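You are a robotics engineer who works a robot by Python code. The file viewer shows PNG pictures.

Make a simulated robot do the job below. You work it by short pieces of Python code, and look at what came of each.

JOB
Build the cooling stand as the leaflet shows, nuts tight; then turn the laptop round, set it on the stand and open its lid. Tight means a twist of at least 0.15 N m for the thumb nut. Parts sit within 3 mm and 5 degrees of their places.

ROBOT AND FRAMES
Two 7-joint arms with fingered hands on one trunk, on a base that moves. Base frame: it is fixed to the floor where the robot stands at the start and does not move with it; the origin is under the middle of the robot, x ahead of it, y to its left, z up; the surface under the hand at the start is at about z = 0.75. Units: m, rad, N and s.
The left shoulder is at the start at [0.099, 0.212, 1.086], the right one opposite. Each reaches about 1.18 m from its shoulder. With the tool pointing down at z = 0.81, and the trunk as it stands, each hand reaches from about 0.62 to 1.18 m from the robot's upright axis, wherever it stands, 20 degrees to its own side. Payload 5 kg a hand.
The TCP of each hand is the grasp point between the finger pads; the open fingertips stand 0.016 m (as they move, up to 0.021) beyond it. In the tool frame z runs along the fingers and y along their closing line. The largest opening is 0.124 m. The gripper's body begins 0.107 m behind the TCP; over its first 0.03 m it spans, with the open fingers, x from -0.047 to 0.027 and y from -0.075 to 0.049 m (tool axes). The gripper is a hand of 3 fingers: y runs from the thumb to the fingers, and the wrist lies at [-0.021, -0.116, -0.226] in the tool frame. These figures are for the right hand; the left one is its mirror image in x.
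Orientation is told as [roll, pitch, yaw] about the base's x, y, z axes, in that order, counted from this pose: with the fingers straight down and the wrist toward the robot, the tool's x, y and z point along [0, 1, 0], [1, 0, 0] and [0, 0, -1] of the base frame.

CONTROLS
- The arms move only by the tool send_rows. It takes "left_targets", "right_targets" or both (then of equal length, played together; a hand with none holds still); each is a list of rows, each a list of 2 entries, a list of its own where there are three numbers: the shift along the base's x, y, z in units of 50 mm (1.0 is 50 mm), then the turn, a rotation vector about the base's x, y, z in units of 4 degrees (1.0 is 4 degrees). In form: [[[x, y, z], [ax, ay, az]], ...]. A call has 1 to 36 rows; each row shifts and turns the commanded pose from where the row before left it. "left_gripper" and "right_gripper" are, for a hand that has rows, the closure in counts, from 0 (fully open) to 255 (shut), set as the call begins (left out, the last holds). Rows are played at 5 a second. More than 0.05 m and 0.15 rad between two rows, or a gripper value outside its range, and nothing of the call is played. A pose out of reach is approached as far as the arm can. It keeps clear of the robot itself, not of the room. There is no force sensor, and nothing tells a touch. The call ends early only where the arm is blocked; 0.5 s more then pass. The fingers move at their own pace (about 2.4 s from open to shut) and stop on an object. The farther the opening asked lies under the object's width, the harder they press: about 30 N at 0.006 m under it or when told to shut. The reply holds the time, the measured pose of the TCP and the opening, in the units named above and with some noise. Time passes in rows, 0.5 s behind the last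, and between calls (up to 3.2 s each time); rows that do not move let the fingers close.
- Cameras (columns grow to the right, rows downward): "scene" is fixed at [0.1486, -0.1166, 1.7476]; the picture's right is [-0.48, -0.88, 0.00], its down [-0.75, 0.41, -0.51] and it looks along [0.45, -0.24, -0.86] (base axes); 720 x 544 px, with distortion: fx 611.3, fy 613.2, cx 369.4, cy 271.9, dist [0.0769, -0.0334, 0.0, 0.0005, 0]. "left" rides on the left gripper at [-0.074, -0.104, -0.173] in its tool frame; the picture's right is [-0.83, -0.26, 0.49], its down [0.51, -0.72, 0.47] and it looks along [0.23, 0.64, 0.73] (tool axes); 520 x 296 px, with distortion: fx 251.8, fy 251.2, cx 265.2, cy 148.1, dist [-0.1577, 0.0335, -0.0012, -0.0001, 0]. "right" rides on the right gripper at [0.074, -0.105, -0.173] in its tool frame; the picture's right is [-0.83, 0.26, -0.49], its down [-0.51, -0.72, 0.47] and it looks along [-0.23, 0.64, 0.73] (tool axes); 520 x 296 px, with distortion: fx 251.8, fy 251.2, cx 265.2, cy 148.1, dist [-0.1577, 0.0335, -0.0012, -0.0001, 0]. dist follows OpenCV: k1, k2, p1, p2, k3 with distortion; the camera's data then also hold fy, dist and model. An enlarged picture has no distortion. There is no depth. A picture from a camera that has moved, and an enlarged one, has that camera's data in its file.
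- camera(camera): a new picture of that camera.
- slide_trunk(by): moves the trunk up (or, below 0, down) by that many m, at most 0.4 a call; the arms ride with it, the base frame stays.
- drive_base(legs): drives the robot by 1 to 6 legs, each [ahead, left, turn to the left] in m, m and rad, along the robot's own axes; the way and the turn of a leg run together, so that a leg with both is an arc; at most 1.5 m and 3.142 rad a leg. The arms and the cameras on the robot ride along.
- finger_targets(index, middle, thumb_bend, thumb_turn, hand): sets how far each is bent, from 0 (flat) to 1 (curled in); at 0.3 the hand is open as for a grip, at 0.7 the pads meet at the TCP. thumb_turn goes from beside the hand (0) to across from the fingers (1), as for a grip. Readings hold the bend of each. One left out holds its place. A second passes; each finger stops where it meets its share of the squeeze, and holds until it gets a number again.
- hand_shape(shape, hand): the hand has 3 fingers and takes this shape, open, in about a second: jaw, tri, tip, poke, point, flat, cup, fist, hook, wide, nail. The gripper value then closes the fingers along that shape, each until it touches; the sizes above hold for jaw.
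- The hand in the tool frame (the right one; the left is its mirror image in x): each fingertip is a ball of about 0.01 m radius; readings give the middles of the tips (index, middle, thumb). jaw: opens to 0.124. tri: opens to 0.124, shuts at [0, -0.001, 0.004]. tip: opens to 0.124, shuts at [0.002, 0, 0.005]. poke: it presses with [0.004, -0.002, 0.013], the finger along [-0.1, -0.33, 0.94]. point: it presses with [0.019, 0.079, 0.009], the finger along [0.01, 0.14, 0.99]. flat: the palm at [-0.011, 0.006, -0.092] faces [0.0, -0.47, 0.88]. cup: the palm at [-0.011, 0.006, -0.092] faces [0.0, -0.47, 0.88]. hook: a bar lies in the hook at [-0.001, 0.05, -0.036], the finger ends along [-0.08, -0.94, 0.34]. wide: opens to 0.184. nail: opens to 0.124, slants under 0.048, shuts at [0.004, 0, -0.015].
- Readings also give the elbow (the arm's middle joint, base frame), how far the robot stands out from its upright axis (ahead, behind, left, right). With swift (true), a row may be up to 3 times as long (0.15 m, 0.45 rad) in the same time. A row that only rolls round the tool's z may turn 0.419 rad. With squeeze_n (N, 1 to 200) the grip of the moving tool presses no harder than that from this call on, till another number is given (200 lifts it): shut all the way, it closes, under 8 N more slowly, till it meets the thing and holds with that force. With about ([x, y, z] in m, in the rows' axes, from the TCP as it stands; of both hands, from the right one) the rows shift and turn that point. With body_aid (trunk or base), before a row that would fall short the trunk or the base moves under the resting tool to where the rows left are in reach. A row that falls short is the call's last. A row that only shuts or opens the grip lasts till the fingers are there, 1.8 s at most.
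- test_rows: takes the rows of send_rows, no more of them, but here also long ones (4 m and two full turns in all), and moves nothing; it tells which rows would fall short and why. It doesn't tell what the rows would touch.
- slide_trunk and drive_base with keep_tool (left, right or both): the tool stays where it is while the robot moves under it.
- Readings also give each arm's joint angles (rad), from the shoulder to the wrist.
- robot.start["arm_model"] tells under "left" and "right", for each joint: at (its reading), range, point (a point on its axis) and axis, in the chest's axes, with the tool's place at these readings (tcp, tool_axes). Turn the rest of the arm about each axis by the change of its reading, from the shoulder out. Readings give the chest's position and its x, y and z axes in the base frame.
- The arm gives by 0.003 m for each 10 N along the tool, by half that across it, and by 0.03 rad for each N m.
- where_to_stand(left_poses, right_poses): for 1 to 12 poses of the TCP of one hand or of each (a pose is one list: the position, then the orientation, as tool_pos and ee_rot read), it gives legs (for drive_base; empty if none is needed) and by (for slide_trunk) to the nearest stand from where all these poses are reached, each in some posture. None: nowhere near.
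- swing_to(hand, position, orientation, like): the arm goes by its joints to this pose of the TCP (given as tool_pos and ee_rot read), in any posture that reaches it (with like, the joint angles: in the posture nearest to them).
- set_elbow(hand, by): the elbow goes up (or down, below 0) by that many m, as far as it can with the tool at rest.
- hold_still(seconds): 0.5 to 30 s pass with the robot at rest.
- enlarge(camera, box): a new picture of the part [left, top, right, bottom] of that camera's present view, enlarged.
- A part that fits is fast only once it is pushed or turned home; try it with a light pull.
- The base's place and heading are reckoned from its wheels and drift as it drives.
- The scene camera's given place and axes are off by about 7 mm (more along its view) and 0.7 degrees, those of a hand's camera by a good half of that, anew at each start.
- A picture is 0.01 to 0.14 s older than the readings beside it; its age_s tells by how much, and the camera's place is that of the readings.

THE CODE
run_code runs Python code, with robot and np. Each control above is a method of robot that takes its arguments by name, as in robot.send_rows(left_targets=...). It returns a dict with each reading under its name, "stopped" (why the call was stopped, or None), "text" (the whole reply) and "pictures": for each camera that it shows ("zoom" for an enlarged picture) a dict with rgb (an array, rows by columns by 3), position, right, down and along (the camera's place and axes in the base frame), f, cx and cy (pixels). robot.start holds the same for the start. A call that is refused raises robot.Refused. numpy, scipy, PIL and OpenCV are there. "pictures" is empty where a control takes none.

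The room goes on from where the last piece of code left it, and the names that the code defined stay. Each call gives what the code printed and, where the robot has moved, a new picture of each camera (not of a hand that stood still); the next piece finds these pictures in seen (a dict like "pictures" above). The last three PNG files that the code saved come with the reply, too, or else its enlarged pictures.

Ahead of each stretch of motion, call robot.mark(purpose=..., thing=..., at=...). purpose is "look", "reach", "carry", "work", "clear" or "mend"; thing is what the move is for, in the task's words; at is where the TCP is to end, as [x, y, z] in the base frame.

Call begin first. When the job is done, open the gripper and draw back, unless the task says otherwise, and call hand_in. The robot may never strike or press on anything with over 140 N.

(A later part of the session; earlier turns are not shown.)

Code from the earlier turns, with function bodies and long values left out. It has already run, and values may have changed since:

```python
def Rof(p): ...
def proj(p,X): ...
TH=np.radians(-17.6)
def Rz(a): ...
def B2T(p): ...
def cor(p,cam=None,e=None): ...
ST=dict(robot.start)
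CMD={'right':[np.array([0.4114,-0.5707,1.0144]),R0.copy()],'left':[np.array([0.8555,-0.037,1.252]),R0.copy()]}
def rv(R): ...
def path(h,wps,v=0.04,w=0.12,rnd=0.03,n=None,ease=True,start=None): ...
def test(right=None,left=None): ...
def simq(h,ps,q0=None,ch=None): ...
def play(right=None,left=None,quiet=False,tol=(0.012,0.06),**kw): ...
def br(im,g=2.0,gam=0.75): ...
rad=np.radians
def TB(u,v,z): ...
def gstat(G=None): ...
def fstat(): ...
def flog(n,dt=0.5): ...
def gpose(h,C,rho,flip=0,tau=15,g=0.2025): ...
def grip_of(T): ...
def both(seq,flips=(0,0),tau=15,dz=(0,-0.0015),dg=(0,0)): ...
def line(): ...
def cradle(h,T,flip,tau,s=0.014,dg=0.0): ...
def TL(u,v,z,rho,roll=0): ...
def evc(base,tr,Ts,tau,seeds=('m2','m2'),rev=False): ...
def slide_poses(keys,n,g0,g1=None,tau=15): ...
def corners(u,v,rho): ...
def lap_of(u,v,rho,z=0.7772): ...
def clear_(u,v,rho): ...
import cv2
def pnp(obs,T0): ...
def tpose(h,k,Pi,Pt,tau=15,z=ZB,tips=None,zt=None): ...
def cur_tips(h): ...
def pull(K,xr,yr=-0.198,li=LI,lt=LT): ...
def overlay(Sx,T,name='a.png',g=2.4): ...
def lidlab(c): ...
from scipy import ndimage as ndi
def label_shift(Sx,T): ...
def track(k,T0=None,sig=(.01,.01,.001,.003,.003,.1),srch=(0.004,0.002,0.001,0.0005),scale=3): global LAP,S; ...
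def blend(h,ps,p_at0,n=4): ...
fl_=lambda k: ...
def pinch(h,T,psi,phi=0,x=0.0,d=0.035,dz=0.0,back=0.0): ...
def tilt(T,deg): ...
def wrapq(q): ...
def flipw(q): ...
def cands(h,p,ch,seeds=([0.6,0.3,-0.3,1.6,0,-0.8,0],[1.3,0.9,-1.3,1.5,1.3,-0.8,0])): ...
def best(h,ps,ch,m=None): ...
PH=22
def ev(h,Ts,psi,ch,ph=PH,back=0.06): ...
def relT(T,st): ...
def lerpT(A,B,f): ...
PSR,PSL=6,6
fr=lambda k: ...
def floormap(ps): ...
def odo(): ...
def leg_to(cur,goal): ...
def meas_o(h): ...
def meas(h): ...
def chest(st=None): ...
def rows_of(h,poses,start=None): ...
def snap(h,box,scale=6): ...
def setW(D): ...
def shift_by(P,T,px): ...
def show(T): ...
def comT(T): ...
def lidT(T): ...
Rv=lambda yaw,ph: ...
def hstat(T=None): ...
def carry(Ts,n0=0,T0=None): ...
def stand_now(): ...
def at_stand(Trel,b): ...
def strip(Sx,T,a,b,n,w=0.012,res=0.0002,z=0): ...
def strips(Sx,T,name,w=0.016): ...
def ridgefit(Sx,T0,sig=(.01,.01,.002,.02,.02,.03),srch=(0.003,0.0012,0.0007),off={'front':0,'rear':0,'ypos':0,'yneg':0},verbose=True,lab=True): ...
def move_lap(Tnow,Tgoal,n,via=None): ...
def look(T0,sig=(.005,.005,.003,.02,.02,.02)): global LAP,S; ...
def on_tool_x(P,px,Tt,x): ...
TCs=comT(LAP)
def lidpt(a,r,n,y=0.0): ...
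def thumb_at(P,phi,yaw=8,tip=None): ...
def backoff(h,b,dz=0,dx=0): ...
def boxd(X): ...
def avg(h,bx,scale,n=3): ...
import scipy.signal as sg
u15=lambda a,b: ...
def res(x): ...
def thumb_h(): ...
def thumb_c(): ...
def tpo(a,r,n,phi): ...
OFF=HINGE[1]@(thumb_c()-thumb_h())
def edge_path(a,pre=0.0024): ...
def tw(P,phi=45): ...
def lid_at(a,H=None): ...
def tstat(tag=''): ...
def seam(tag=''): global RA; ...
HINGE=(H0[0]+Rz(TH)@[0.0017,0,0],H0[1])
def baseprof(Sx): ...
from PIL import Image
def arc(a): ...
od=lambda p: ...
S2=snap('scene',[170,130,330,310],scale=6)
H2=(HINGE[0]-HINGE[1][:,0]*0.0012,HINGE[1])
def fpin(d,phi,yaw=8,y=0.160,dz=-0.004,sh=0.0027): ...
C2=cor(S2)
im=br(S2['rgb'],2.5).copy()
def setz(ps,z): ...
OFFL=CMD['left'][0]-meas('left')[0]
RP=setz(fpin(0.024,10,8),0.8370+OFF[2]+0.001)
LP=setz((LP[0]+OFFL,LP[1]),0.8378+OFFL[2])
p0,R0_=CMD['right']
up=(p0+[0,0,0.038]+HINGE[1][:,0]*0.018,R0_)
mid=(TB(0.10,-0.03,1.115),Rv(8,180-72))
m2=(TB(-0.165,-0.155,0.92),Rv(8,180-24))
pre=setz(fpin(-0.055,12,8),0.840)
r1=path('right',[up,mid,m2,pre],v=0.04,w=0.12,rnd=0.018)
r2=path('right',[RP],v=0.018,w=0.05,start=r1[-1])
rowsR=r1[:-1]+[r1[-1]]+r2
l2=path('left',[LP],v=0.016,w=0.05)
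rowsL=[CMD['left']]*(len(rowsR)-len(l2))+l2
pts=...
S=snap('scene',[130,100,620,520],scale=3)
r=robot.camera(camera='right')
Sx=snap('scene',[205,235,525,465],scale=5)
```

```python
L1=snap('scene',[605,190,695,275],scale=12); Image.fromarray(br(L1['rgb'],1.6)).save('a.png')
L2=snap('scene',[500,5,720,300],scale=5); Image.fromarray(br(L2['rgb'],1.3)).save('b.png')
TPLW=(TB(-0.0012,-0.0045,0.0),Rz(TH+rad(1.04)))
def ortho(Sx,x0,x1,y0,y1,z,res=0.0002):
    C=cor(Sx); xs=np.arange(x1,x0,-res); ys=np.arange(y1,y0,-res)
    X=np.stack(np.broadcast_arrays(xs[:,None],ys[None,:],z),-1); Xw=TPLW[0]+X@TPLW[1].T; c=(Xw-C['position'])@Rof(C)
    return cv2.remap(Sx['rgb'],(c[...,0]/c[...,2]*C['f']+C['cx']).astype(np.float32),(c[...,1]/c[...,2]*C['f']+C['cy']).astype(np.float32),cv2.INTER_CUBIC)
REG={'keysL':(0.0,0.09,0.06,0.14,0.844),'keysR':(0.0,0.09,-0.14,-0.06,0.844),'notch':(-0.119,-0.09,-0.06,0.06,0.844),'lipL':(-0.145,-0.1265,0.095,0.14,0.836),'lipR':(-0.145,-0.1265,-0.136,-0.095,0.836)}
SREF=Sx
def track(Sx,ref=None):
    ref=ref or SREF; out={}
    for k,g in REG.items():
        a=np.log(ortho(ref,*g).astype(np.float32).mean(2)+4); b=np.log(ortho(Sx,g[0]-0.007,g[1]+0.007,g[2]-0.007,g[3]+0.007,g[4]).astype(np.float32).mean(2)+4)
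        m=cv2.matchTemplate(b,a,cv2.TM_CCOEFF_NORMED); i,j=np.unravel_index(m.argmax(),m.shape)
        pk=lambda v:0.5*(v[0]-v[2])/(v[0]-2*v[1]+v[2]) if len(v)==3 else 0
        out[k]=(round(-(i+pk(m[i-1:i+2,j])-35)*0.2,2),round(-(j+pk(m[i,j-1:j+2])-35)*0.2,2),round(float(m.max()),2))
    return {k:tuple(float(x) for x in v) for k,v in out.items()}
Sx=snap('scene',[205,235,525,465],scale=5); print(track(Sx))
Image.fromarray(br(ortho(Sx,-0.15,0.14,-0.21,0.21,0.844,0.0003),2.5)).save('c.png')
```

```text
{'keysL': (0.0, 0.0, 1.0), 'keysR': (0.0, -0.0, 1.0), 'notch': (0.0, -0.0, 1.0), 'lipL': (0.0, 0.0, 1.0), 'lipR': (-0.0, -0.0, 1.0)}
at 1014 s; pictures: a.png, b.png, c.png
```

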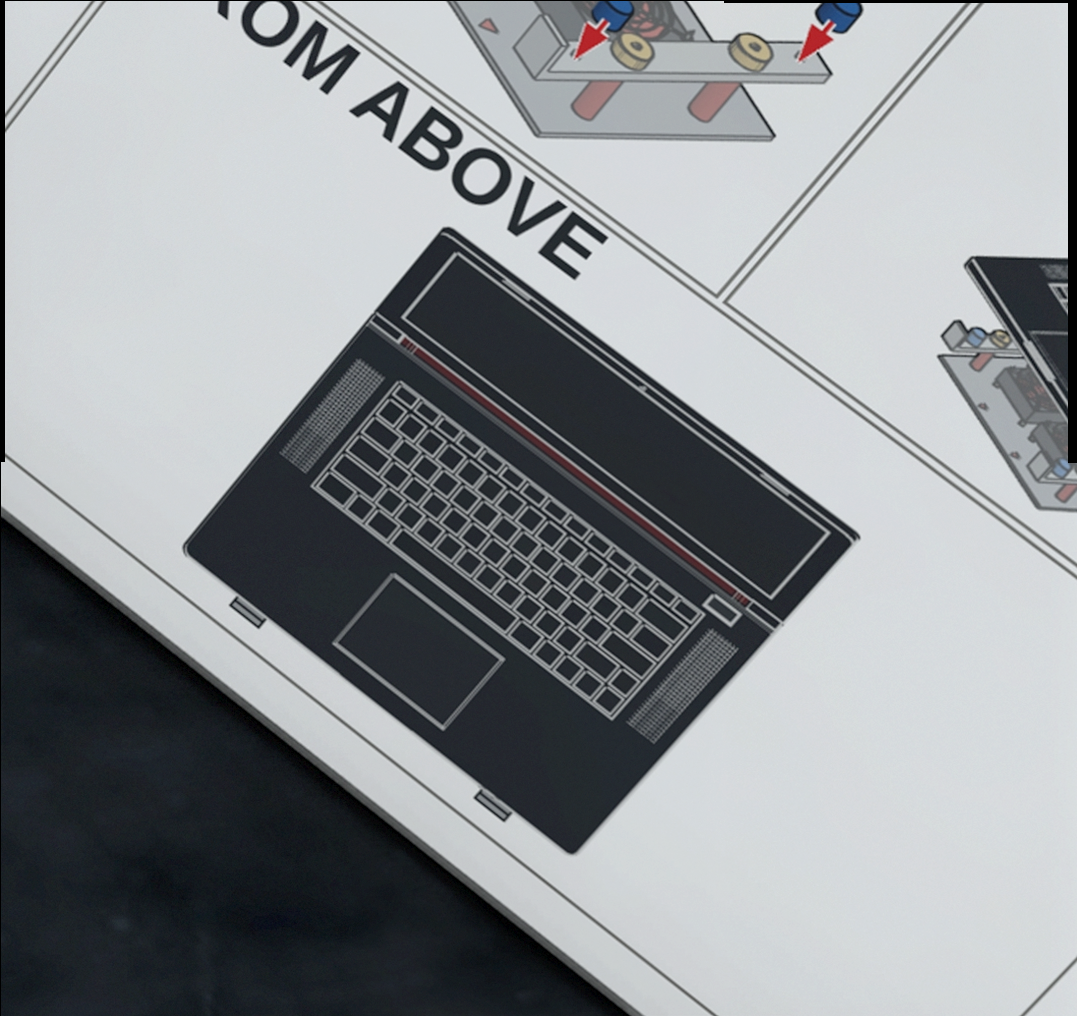

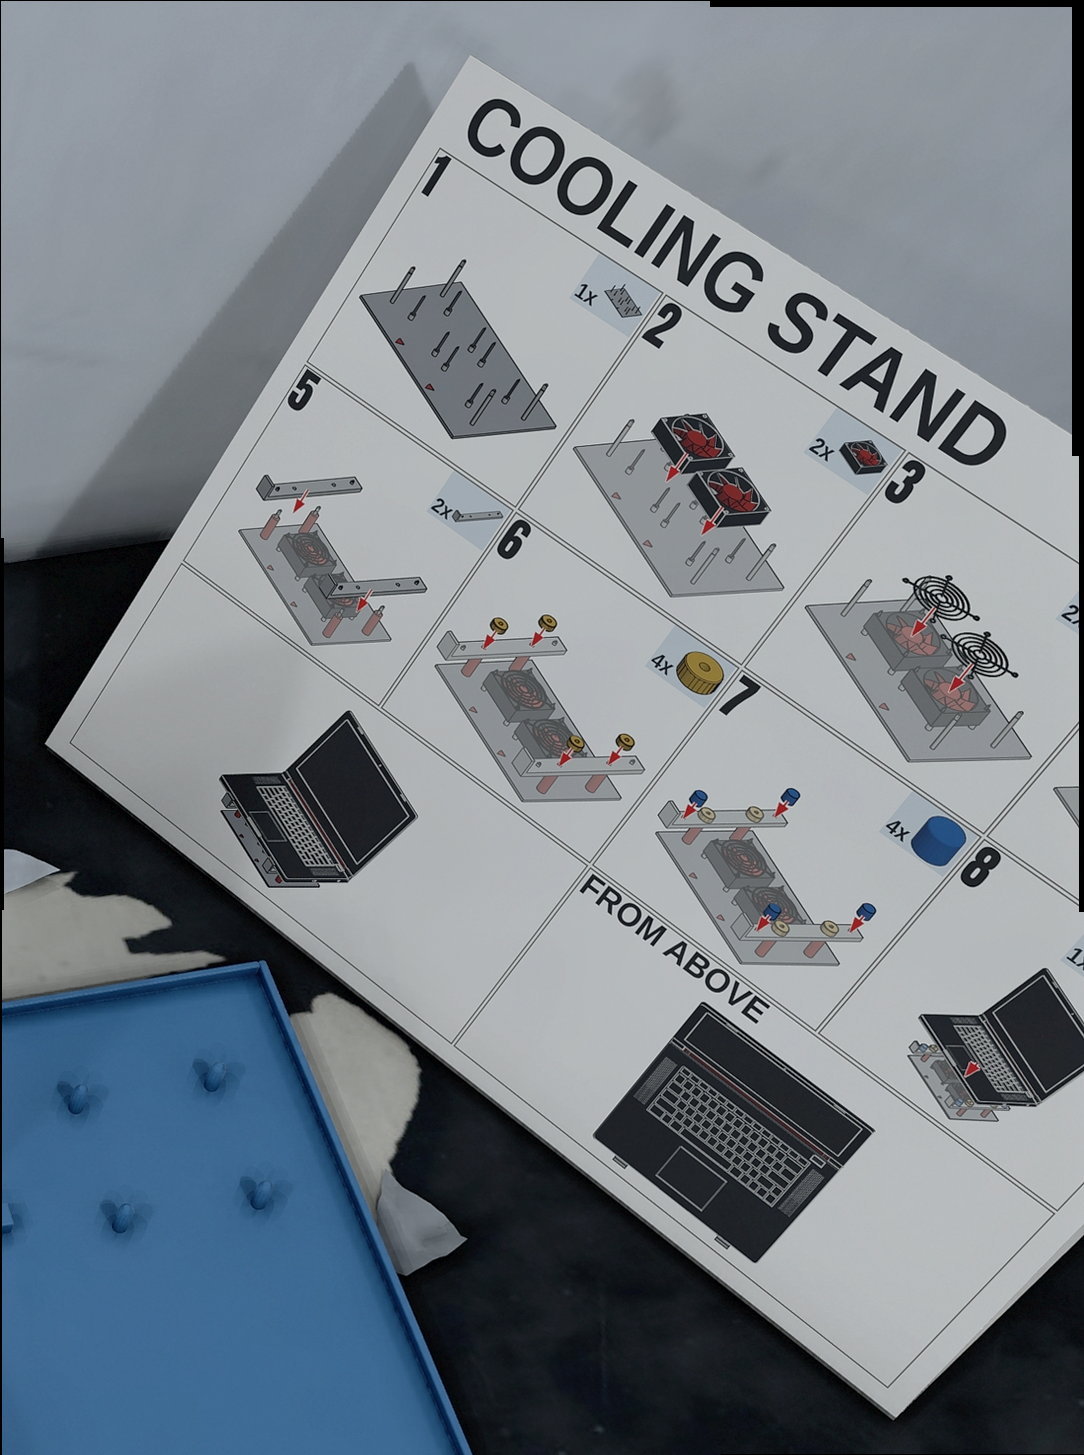

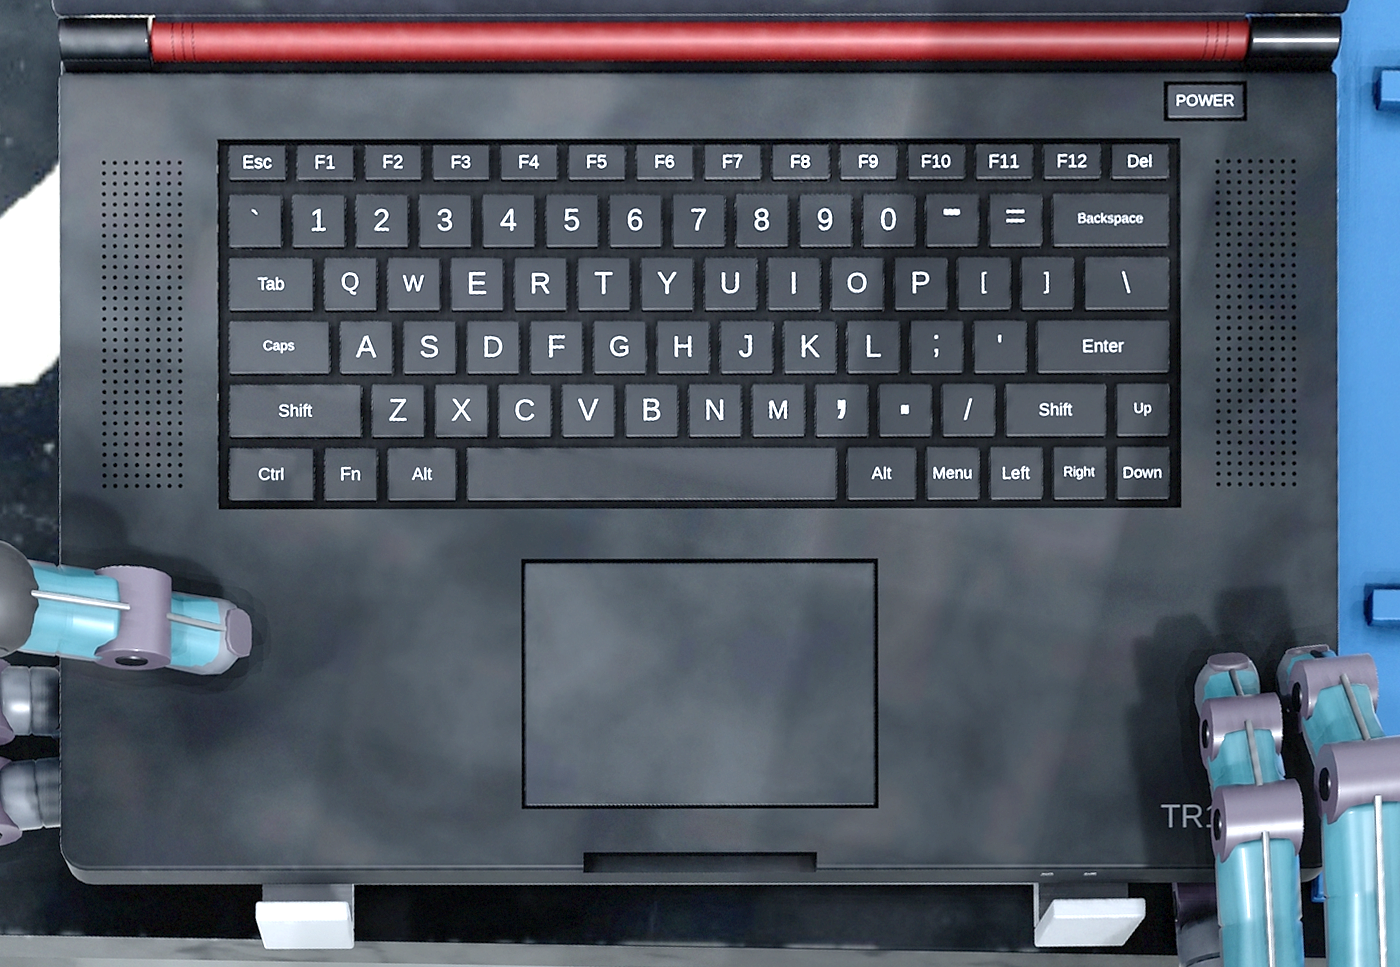

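```python
O=ortho(Sx,-0.15,0.14,-0.21,0.21,0.844,0.0003)
src=np.float32([(392,574),(503,659),(443,729),(333,641),(399,380),(703,612),(613,719),(311,486)])
dst=np.float32([(523,561),(877,560),(877,806),(523,807),(219,140),(1180,139),(1181,507),(220,508)])
Hh,_=cv2.findHomography(src,dst,0)
print(np.abs(cv2.perspectiveTransform(src[None],Hh)[0]-dst).round(1).tolist())
Lw=cv2.warpPerspective(L1['rgb'],Hh,(O.shape[1],O.shape[0]+20),flags=cv2.INTER_CUBIC)
Image.fromarray(br(Lw,1.6)).save('a.png')
def prof(im,c0,c1,r0,r1,sign):
    pf=ndi.gaussian_filter1d(im[r0:r1,c0:c1].astype(float).mean((1,2)),0.8); pk,_=sg.find_peaks(sign*pf,prominence=4); return [int(r0+i) for i in pk]
print('leaflet touchpad lines',prof(Lw,560,840,540,830,1),'real',prof(O,560,840,540,830,-1))
print('leaflet kb top/bot',prof(Lw,480,820,120,160,1),prof(Lw,480,820,490,530,1),'real',prof(O,480,820,120,160,-1),prof(O,480,820,490,530,-1))
for c0,c1 in ((275,335),(1060,1120),(400,560),(850,1000)):
    pf=Lw[850:940,c0:c1].astype(float).mean((1,2)); print(c0,[(850+i,int(pf[i])) for i in range(0,90,2)])
# real lips at their own height
O2=ortho(Sx,-0.15,0.14,-0.21,0.21,0.836,0.0003)
for c0,c1 in ((275,335),(1060,1120)):
    pf=O2[870:960,c0:c1].astype(float).mean((1,2)); print('real',c0,[(870+i,int(pf[i])) for i in range(0,90,2)])
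Image.fromarray(np.vstack([br(Lw[780:967],1.6),br(O2[780:967],2)])).save('b.png')
```

```text
[[1.899999976158142, 2.0999999046325684], [0.6000000238418579, 0.20000000298023224], [0.10000000149011612, 0.800000011920929], [2.799999952316284, 3.200000047683716], [0.10000000149011612, 1.399999976158142], [1.600000023841858, 0.10000000149011612], [1.2999999523162842, 0.30000001192092896], [0.5, 1.7999999523162842]]
leaflet touchpad lines [562, 806] real [560, 807]
leaflet kb top/bot [141] [502, 509] real [141] [501]
275 [(850, 13), (852, 14), (854, 13), (856, 11), (858, 10), (860, 20), (862, 47), (864, 78), (866, 94), (868, 90), (870, 78), (872, 71), (874, 68), (876, 59), (878, 37), (880, 16), (882, 13), (884, 32), (886, 56), (888, 70), (890, 72), (892, 72), (894, 68), (896, 50), (898, 23), (900, 11), (902, 36), (904, 81), (906, 115), (908, 127), (910, 125), (912, 122), (914, 122), (916, 122), (918, 122), (920, 122), (922, 122), (924, 122), (926, 122), (928, 122), (930, 122), (932, 122), (934, 122), (936, 122), (938, 121)]
1060 [(850, 13), (852, 13), (854, 12), (856, 10), (858, 15), (860, 33), (862, 60), (864, 82), (866, 88), (868, 81), (870, 72), (872, 69), (874, 62), (876, 45), (878, 22), (880, 12), (882, 25), (884, 49), (886, 66), (888, 71), (890, 71), (892, 69), (894, 56), (896, 29), (898, 11), (900, 26), (902, 69), (904, 107), (906, 125), (908, 125), (910, 122), (912, 121), (914, 121), (916, 121), (918, 121), (920, 121), (922, 121), (924, 121), (926, 121), (928, 121), (930, 121), (932, 120), (934, 120), (936, 120), (938, 120)]
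400 [(850, 13), (852, 13), (854, 13), (856, 10), (858, 10), (860, 23), (862, 51), (864, 80), (866, 98), (868, 106), (870, 112), (872, 119), (874, 122), (876, 123), (878, 123), (880, 122), (882, 122), (884, 122), (886, 122), (888, 122), (890, 122), (892, 122), (894, 122), (896, 122), (898, 122), (900, 122), (902, 122), (904, 122), (906, 122), (908, 122), (910, 122), (912, 122), (914, 122), (916, 122), (918, 122), (920, 122), (922, 122), (924, 122), (926, 122), (928, 122), (930, 121), (932, 121), (934, 121), (936, 121), (938, 121)]
850 [(850, 13), (852, 13), (854, 12), (856, 9), (858, 13), (860, 32), (862, 62), (864, 88), (866, 101), (868, 108), (870, 114), (872, 120), (874, 122), (876, 122), (878, 121), (880, 121), (882, 121), (884, 121), (886, 121), (888, 121), (890, 121), (892, 121), (894, 121), (896, 121), (898, 121), (900, 121), (902, 121), (904, 121), (906, 121), (908, 121), (910, 121), (912, 121), (914, 121), (916, 121), (918, 121), (920, 121), (922, 121), (924, 121), (926, 121), (928, 120), (930, 120), (932, 120), (934, 120), (936, 120), (938, 120)]
real 275 [(870, 19), (872, 17), (874, 16), (876, 19), (878, 26), (880, 28), (882, 31), (884, 31), (886, 31), (888, 31), (890, 31), (892, 27), (894, 75), (896, 107), (898, 111), (900, 114), (902, 114), (904, 114), (906, 114), (908, 113), (910, 116), (912, 112), (914, 95), (916, 95), (918, 93), (920, 93), (922, 93), (924, 92), (926, 92), (928, 92), (930, 91), (932, 90), (934, 90), (936, 90), (938, 89), (940, 95), (942, 41), (944, 45), (946, 46), (948, 46), (950, 44), (952, 39), (954, 42), (956, 60), (958, 58)]
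real 1060 [(870, 13), (872, 11), (874, 9), (876, 11), (878, 11), (880, 14), (882, 14), (884, 14), (886, 14), (888, 14), (890, 8), (892, 71), (894, 91), (896, 93), (898, 96), (900, 96), (902, 97), (904, 97), (906, 96), (908, 109), (910, 97), (912, 84), (914, 85), (916, 85), (918, 85), (920, 85), (922, 84), (924, 84), (926, 83), (928, 83), (930, 82), (932, 81), (934, 81), (936, 79), (938, 73), (940, 0), (942, 2), (944, 2), (946, 7), (948, 31), (950, 30), (952, 30), (954, 30), (956, 31), (958, 30)]
at 1014 s; pictures: a.png, b.png
```

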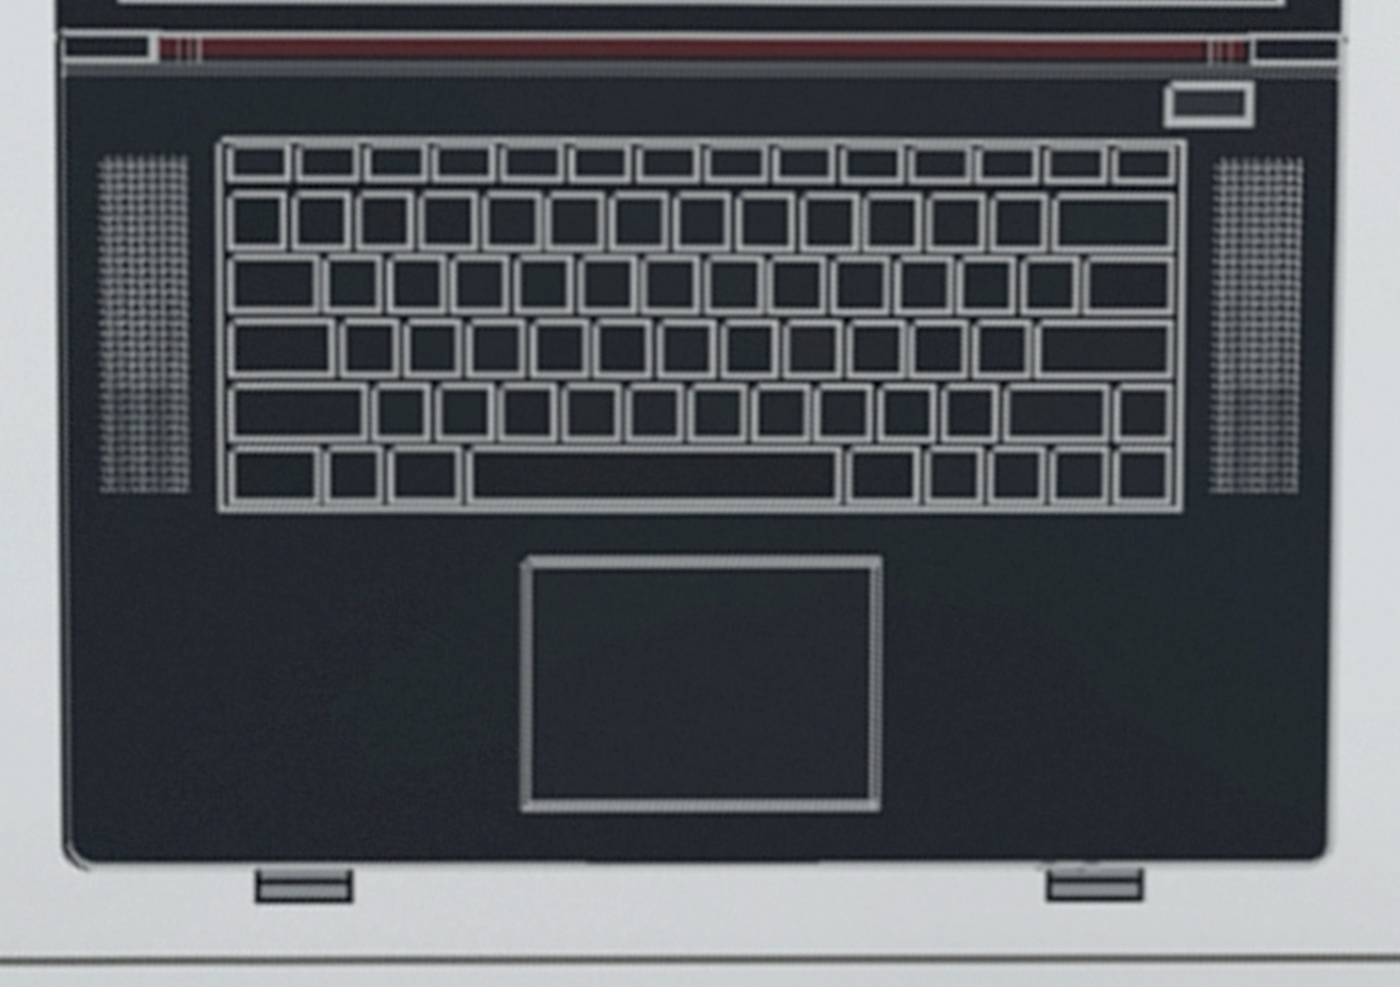

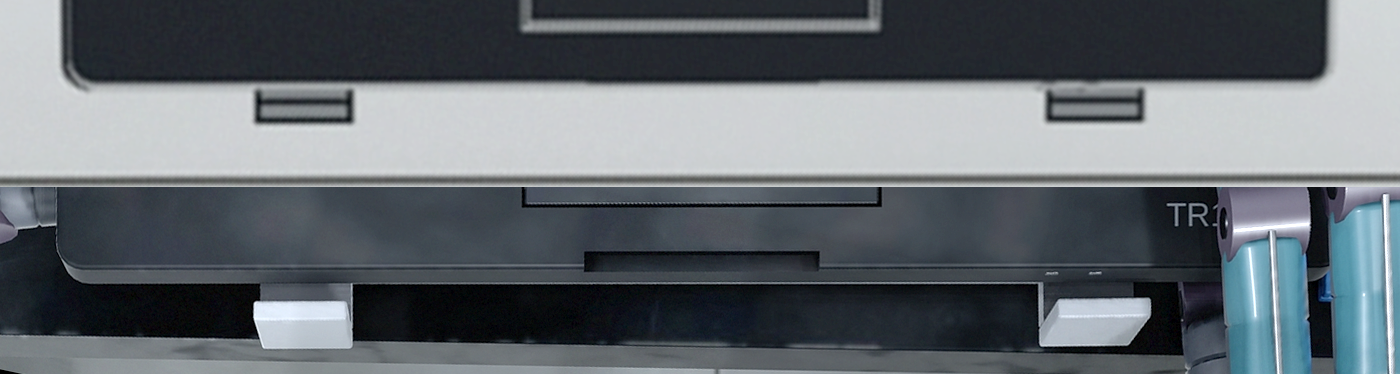

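```python
RP1=(CMD['right'][0]+[0,0,-0.0015],CMD['right'][1]); LP1=CMD['left']
robot.mark(purpose='mend',thing='laptop',at=od(RP1[0]))
play(right=[RP1]*5,left=[LP1]*5,quiet=True,right_gripper=255,left_gripper=255,squeeze_n=30)
def hs():
    for h in ('right','left'):
        p,R=meas(h); print(h,'cmd-meas(T)',(1000*TPLW[1].T@(CMD[h][0]-p)).round(1),(1000*TPLW[1].T@rv(CMD[h][1]@R.T)).round(1),B2T(p),[(1000*B2T(p+R@np.array(t))).round(1).tolist() for t in ST[h+'_fingertips']])
    print([ (k,v) for k,v in ST.items() if 'open' in k or 'width' in k])
hs()
Sx=snap('scene',[205,235,525,465],scale=5); print(track(Sx)); Image.fromarray(br(ortho(Sx,-0.15,0.14,-0.21,0.21,0.844,0.0003),2.5)).save('c.png')
```

```text
Traceback (most recent call last):
  File "code390", line 8, in <module>
    hs()
    ~~^^
  File "code390", line 6, in hs
    p,R=meas(h); print(h,'cmd-meas(T)',(1000*TPLW[1].T@(CMD[h][0]-p)).round(1),(1000*TPLW[1].T@rv(CMD[h][1]@R.T)).round(1),B2T(p),[(1000*B2T(p+R@np.array(t))).round(1).tolist() for t in ST[h+'_fingertips']])
                                                                                                                           ~~~^^^
  File "code6", line 5, in B2T
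    def B2T(p): return Rz(TH).T@(np.array(p,float)-O)
                       ~~~~~~~~^^~~~~~~~~~~~~~~~~~~~~
ValueError: matmul: Input operand 1 has a mismatch in its core dimension 0, with gufunc signature (n?,k),(k,m?)->(n?,m?) (size 1400 is different from 3)
at 1015 s; pictures: scene, right, left
```

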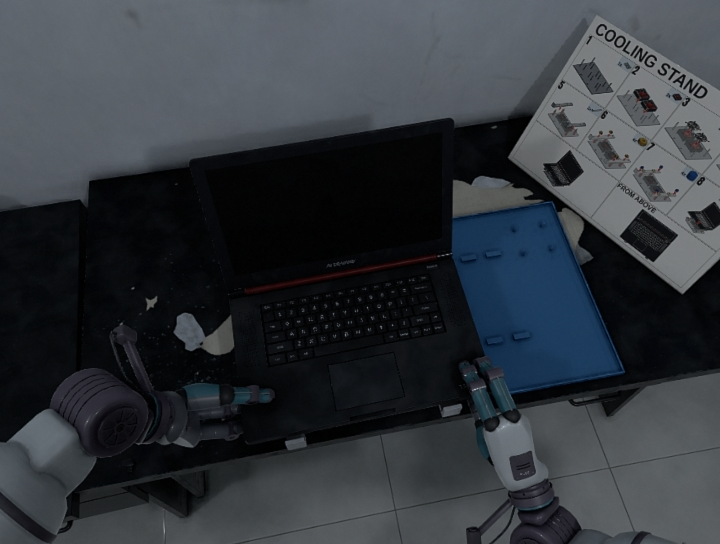

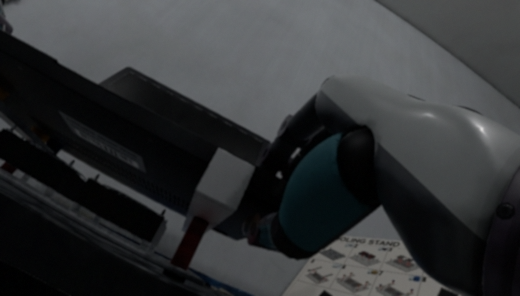

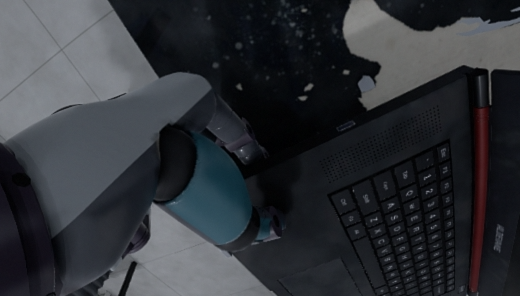

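```python
O=TPLW[0]-Rz(TH)@np.array([-0.0012,-0.0045,0]); print(O, B2T(HINGE[0]))
hs()
Sx=snap('scene',[205,235,525,465],scale=5); print(track(Sx)); Image.fromarray(br(ortho(Sx,-0.15,0.14,-0.21,0.21,0.844,0.0003),2.5)).save('c.png')
```

```text
[ 0.5057 -0.2822  0.    ] [ 0.1239 -0.002   0.8454]
right cmd-meas(T) [ 2.2 -0.3 -0.8] [ 3.8 -5.8 -2.5] [-0.087  -0.1653  0.8361] [[-79.1, -156.0, 857.8], [-76.4, -180.2, 853.9], [-88.4, -165.8, 811.0]]
left cmd-meas(T) [3.  0.2 0. ] [ 5.1 -1.6  1.8] [-0.0666  0.1585  0.8377] [[-59.2, 161.6, 818.8], [-82.7, 160.1, 817.4], [-65.0, 147.2, 855.3]]
[('left_grip_width', 0.0188), ('right_grip_width', 0.0274)]
{'keysL': (0.02, -0.01, 0.99), 'keysR': (0.04, -0.02, 0.99), 'notch': (0.01, -0.02, 1.0), 'lipL': (0.0, 0.0, 1.0), 'lipR': (-0.0, 0.0, 1.0)}
at 1016 s; pictures: c.png
```

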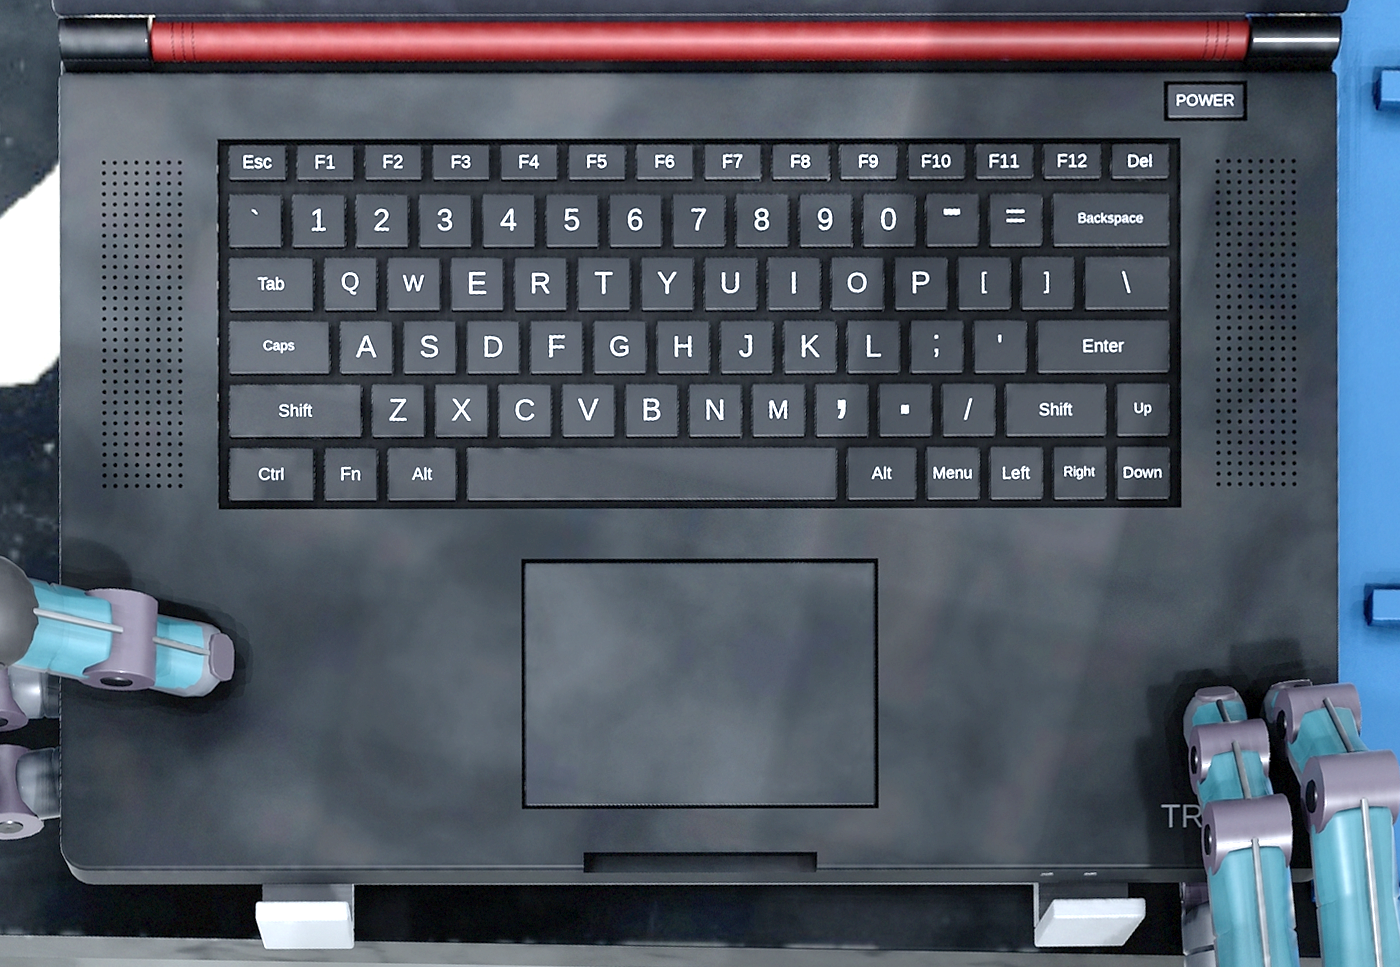

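```python
r=robot.camera(camera='right'); print({k:v for k,v in r.items() if 'grip' in k or 'fingertips' in k or 'time' in k or 'bend' in k})
Z=snap('right',[190,110,330,280],scale=6); Image.fromarray(br(Z['rgb'],3)).save('a.png')
```

```text
{}
at 1016 s; pictures: a.png
```

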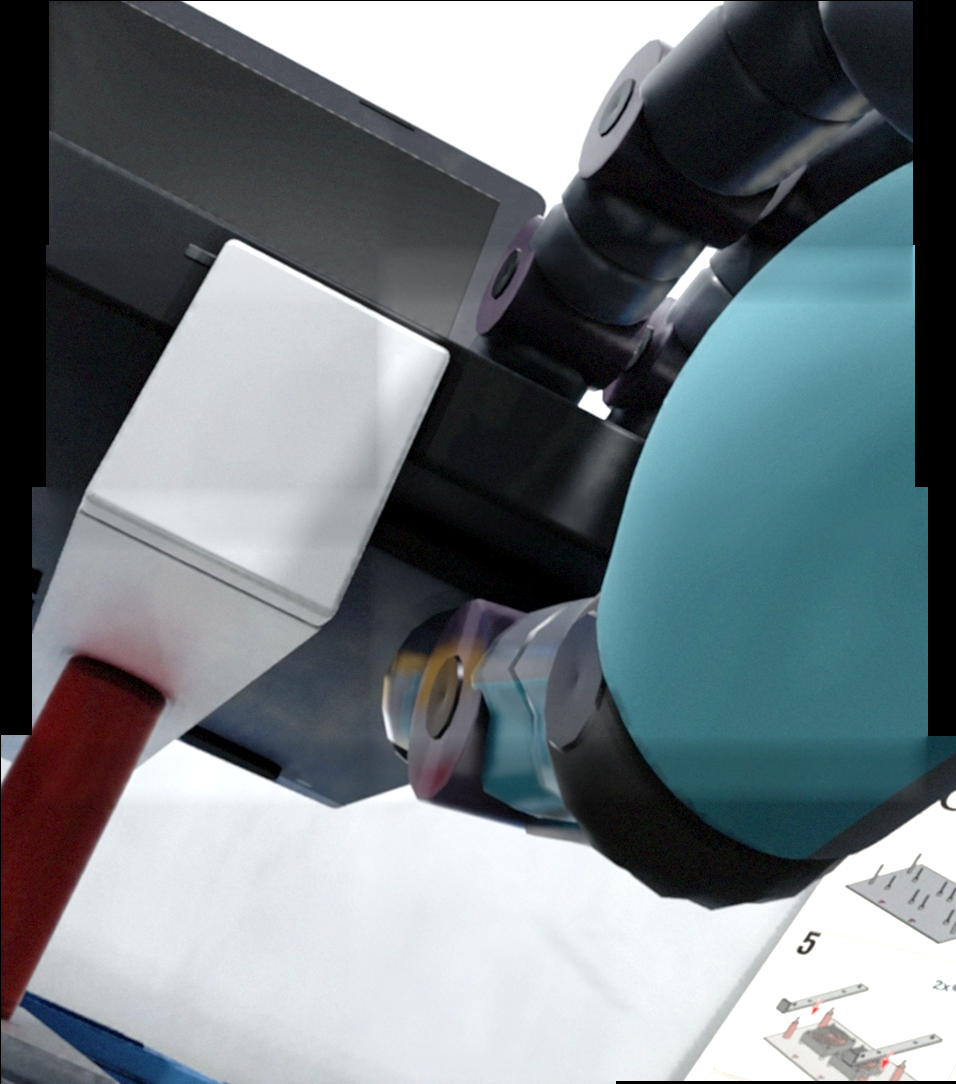

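```python
def pull(dr,dl,n=4,dz=0.0,**kw):
    ex=TPLW[1][:,0]; R_=[];L_=[]
    for f in (1-np.cos(np.pi*np.arange(1,n+1)/n))/2:
        R_.append((CMD['right'][0]-ex*dr*f+[0,0,dz*f],CMD['right'][1])); L_.append((CMD['left'][0]-ex*dl*f+[0,0,dz*f],CMD['left'][1]))
    robot.mark(purpose='mend',thing='laptop',at=od(R_[-1][0]))
    play(right=R_,left=L_,quiet=True,**kw); hs()
    Sx=snap('scene',[205,235,525,465],scale=5); print(track(Sx)); return Sx
Sx=pull(0.005,0.0048,n=5,dz=0.0005)
Image.fromarray(br(ortho(Sx,-0.15,0.14,-0.21,0.21,0.844,0.0003),2.5)).save('c.png')
```

```text
right cmd-meas(T) [-2.6 -0.3  0.2] [ 1.2  8.  -3.4] [-0.0872 -0.1653  0.8356] [[-82.5, -157.1, 850.9], [-78.1, -179.5, 851.8], [-87.6, -165.8, 817.7]]
left cmd-meas(T) [-0.1  0.1  1.1] [ 9.2 -2.6 -1.5] [-0.0683  0.1586  0.8371] [[-57.0, 161.3, 821.3], [-84.5, 157.4, 820.3], [-64.7, 149.6, 850.9]]
[('left_grip_width', 0.0112), ('right_grip_width', 0.0162)]
{'keysL': (-0.31, 0.02, 0.98), 'keysR': (-0.42, -0.0, 0.98), 'notch': (-0.4, 0.11, 0.98), 'lipL': (-0.0, 0.0, 1.0), 'lipR': (-0.01, 0.0, 1.0)}
at 1017 s; pictures: scene, right, left, c.png
```

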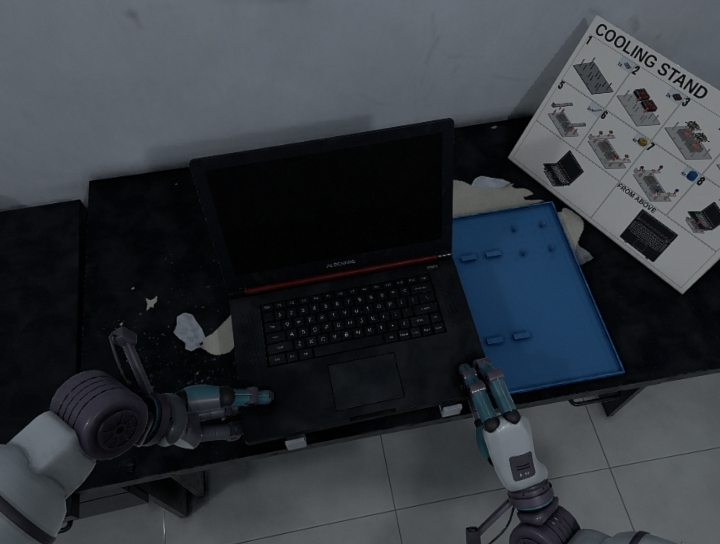

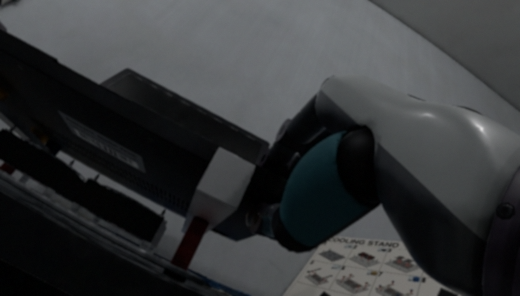

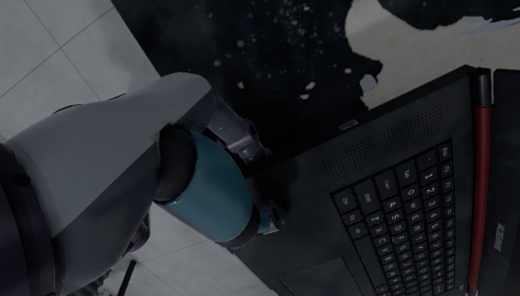

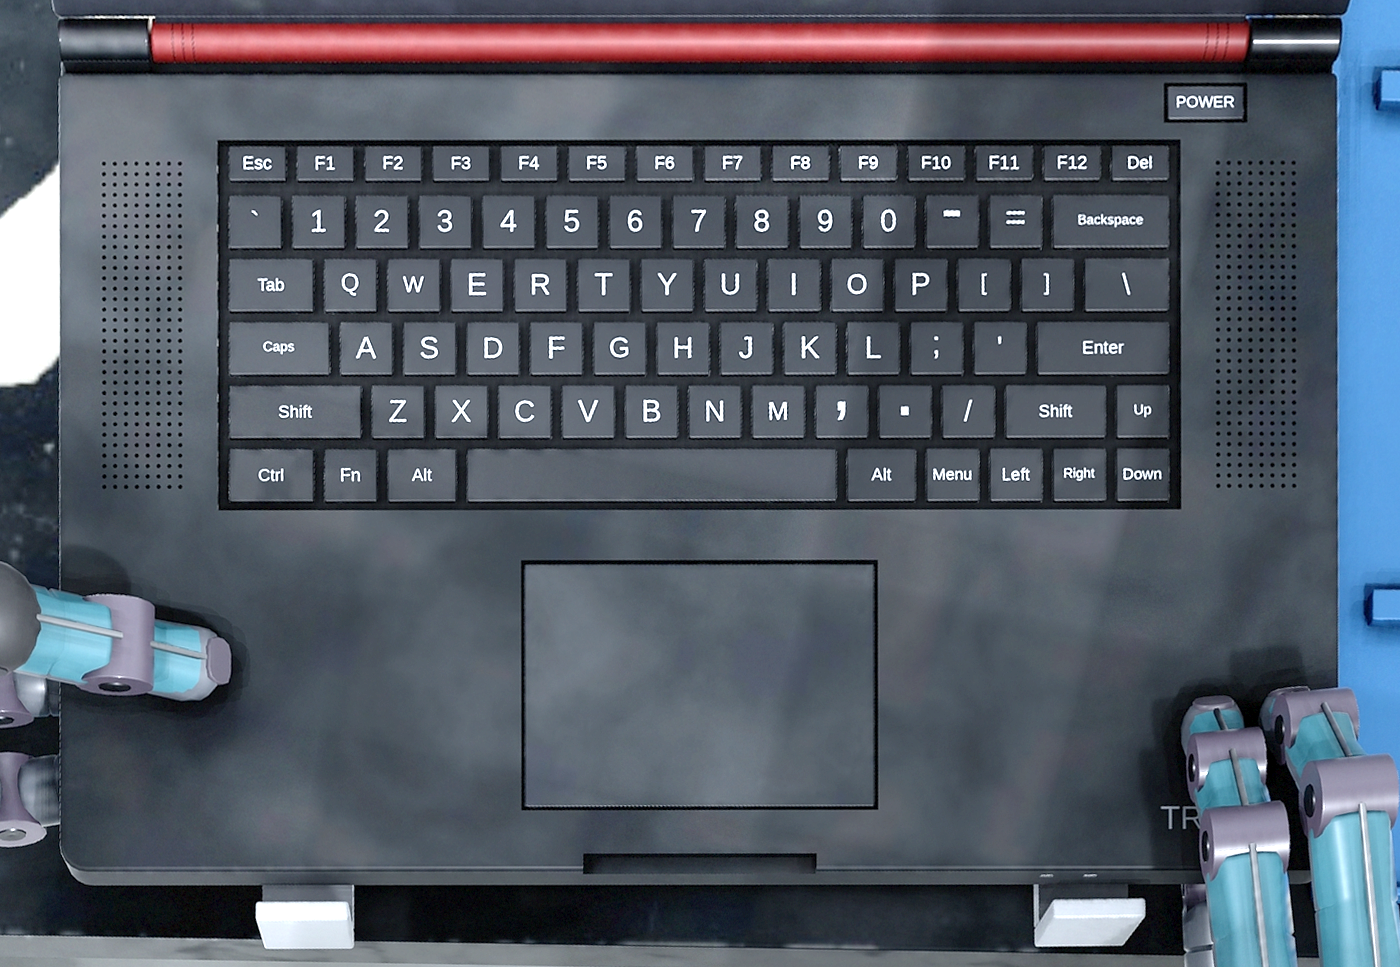

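```python
Sx=pull(0.0026,0.0023,n=4,dz=0.0006)
Image.fromarray(baseprof(Sx)).save('c.png')
```

```text
right cmd-meas(T) [-1.4  0.2  0.2] [ 1.8  6.  -1.4] [-0.091  -0.1659  0.8362] [[-86.2, -157.7, 851.5], [-81.9, -180.1, 852.4], [-91.4, -166.4, 818.3]]
left cmd-meas(T) [0.8 0.7 1. ] [10.3 -2.9 -0.6] [-0.0715  0.1579  0.8378] [[-60.1, 160.6, 822.0], [-87.3, 157.9, 820.3], [-68.2, 149.5, 851.5]]
[('left_grip_width', 0.0112), ('right_grip_width', 0.0161)]
{'keysL': (-3.38, -0.16, 0.97), 'keysR': (-3.46, -0.18, 0.97), 'notch': (-3.44, -0.13, 0.98), 'lipL': (-0.04, -0.0, 1.0), 'lipR': (-0.03, 0.0, 0.99)}
front y 0.14 [(-0.4, 0.09), (0.5, -0.12), (1.1, 0.15), (1.7, -0.02), (4.6, 0.03), (5.4, -0.61), (5.8, 0.19), (6.2, -0.03), (8.4, 0.02)]
front y 0.05 [(-1.1, -0.02), (-0.5, 0.11), (0.4, -0.14), (1.0, 0.14), (1.6, -0.03), (4.5, 0.03), (5.3, -0.56), (5.7, 0.14), (10.7, 0.02)]
front y -0.17 [(-11.8, -0.02), (-7.2, 0.02), (-6.9, 0.02), (-6.1, 0.05), (-5.4, 0.03), (-4.4, -0.09), (0.7, 0.02)]
side 1 [(-0.8, -0.08), (-0.3, 0.24), (0.2, -0.22), (0.6, 0.11), (3.5, 0.04), (4.4, 0.03)]
side -1 [(-5.3, 0.08)]
at 1018 s; pictures: scene, left, c.png
```

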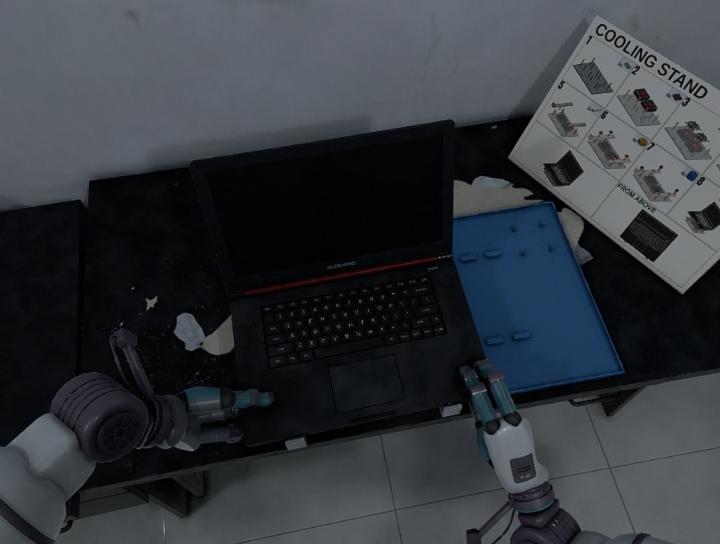

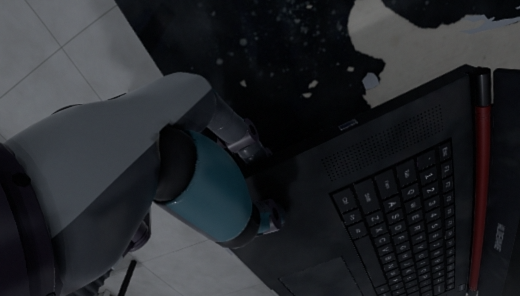

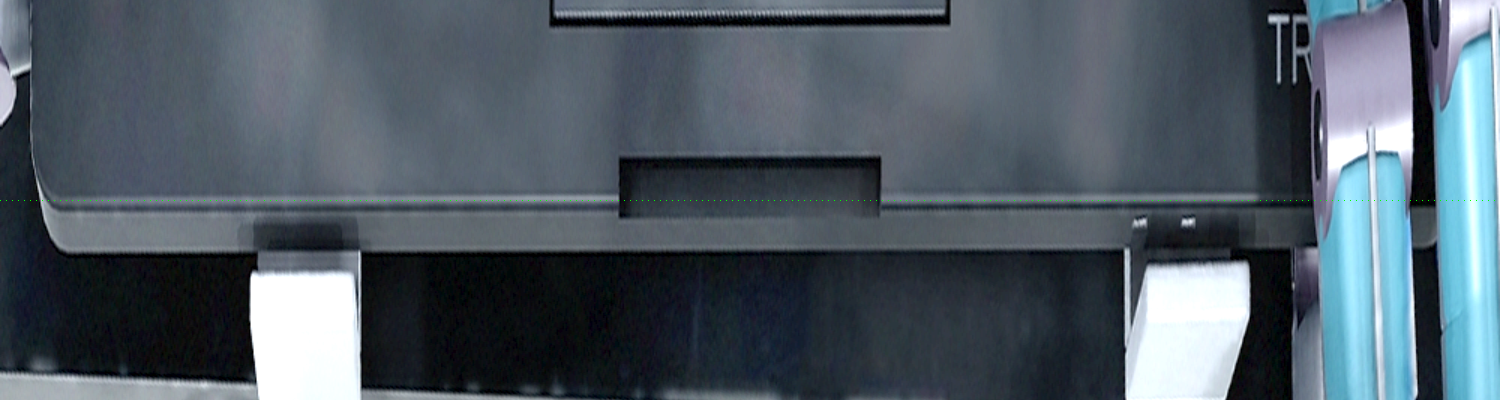

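```python
ex=TPLW[1][:,0]
R_=[(CMD['right'][0]+ex*0.0036*f+[0,0,-0.0005*f],CMD['right'][1]) for f in (0.6,1,1,1,1)]
L_=[(CMD['left'][0]+ex*0.0022*f+[0,0,-0.0005*f],CMD['left'][1]) for f in (0.6,1,1,1,1)]
robot.mark(purpose='clear',thing='laptop',at=od(R_[-1][0]))
play(right=R_,left=L_,quiet=True,right_gripper=148,left_gripper=148); hs()
Sx=snap('scene',[205,235,525,465],scale=5); print(track(Sx)); Image.fromarray(baseprof(Sx)).save('c.png')
S=snap('scene',[0,100,720,544],scale=2); Image.fromarray(br(S['rgb'],1.8)).save('a.png')
Z=snap('right',[0,60,300,296],scale=5); Image.fromarray(br(Z['rgb'],3)).save('b.png')
```

```text
right cmd-meas(T) [3.4 1.2 0.9] [ 3.  -2.9 -2.5] [-0.0922 -0.1669  0.835 ] [[-82.1, -156.6, 869.6], [-78.4, -180.5, 868.7], [-95.0, -167.3, 798.3]]
left cmd-meas(T) [ 2.5 -0.  -1.3] [ 5.1 -2.   3.7] [-0.0711  0.1587  0.8396] [[-62.9, 168.2, 805.0], [-88.2, 165.9, 804.3], [-69.1, 142.1, 871.9]]
[('left_grip_width', 0.0475), ('right_grip_width', 0.0481)]
{'keysL': (-3.24, -0.19, 0.97), 'keysR': (-3.23, -0.19, 0.97), 'notch': (-3.24, -0.18, 0.98), 'lipL': (-0.04, -0.01, 1.0), 'lipR': (-0.03, 0.0, 0.99)}
front y 0.14 [(-0.5, 0.09), (0.4, -0.12), (1.0, 0.15), (1.6, -0.02), (4.4, 0.03), (5.2, -0.6), (5.6, 0.17), (6.0, -0.03)]
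front y 0.05 [(-1.3, -0.02), (-0.7, 0.12), (0.2, -0.14), (0.9, 0.14), (1.5, -0.02), (4.3, 0.03), (5.1, -0.58), (5.5, 0.16), (5.9, -0.02)]
front y -0.17 [(-10.0, 0.03), (-8.8, 0.06), (-7.6, -0.08), (-6.6, -0.03), (-5.6, -0.02), (-4.2, 0.02), (0.5, 0.02), (4.5, -0.02)]
side 1 [(-0.8, -0.07), (-0.4, 0.26), (0.1, -0.19), (0.5, 0.07)]
side -1 [(-4.9, 0.07), (-2.0, 0.08)]
at 1019 s; pictures: scene, right, left, c.png, a.png, b.png
```

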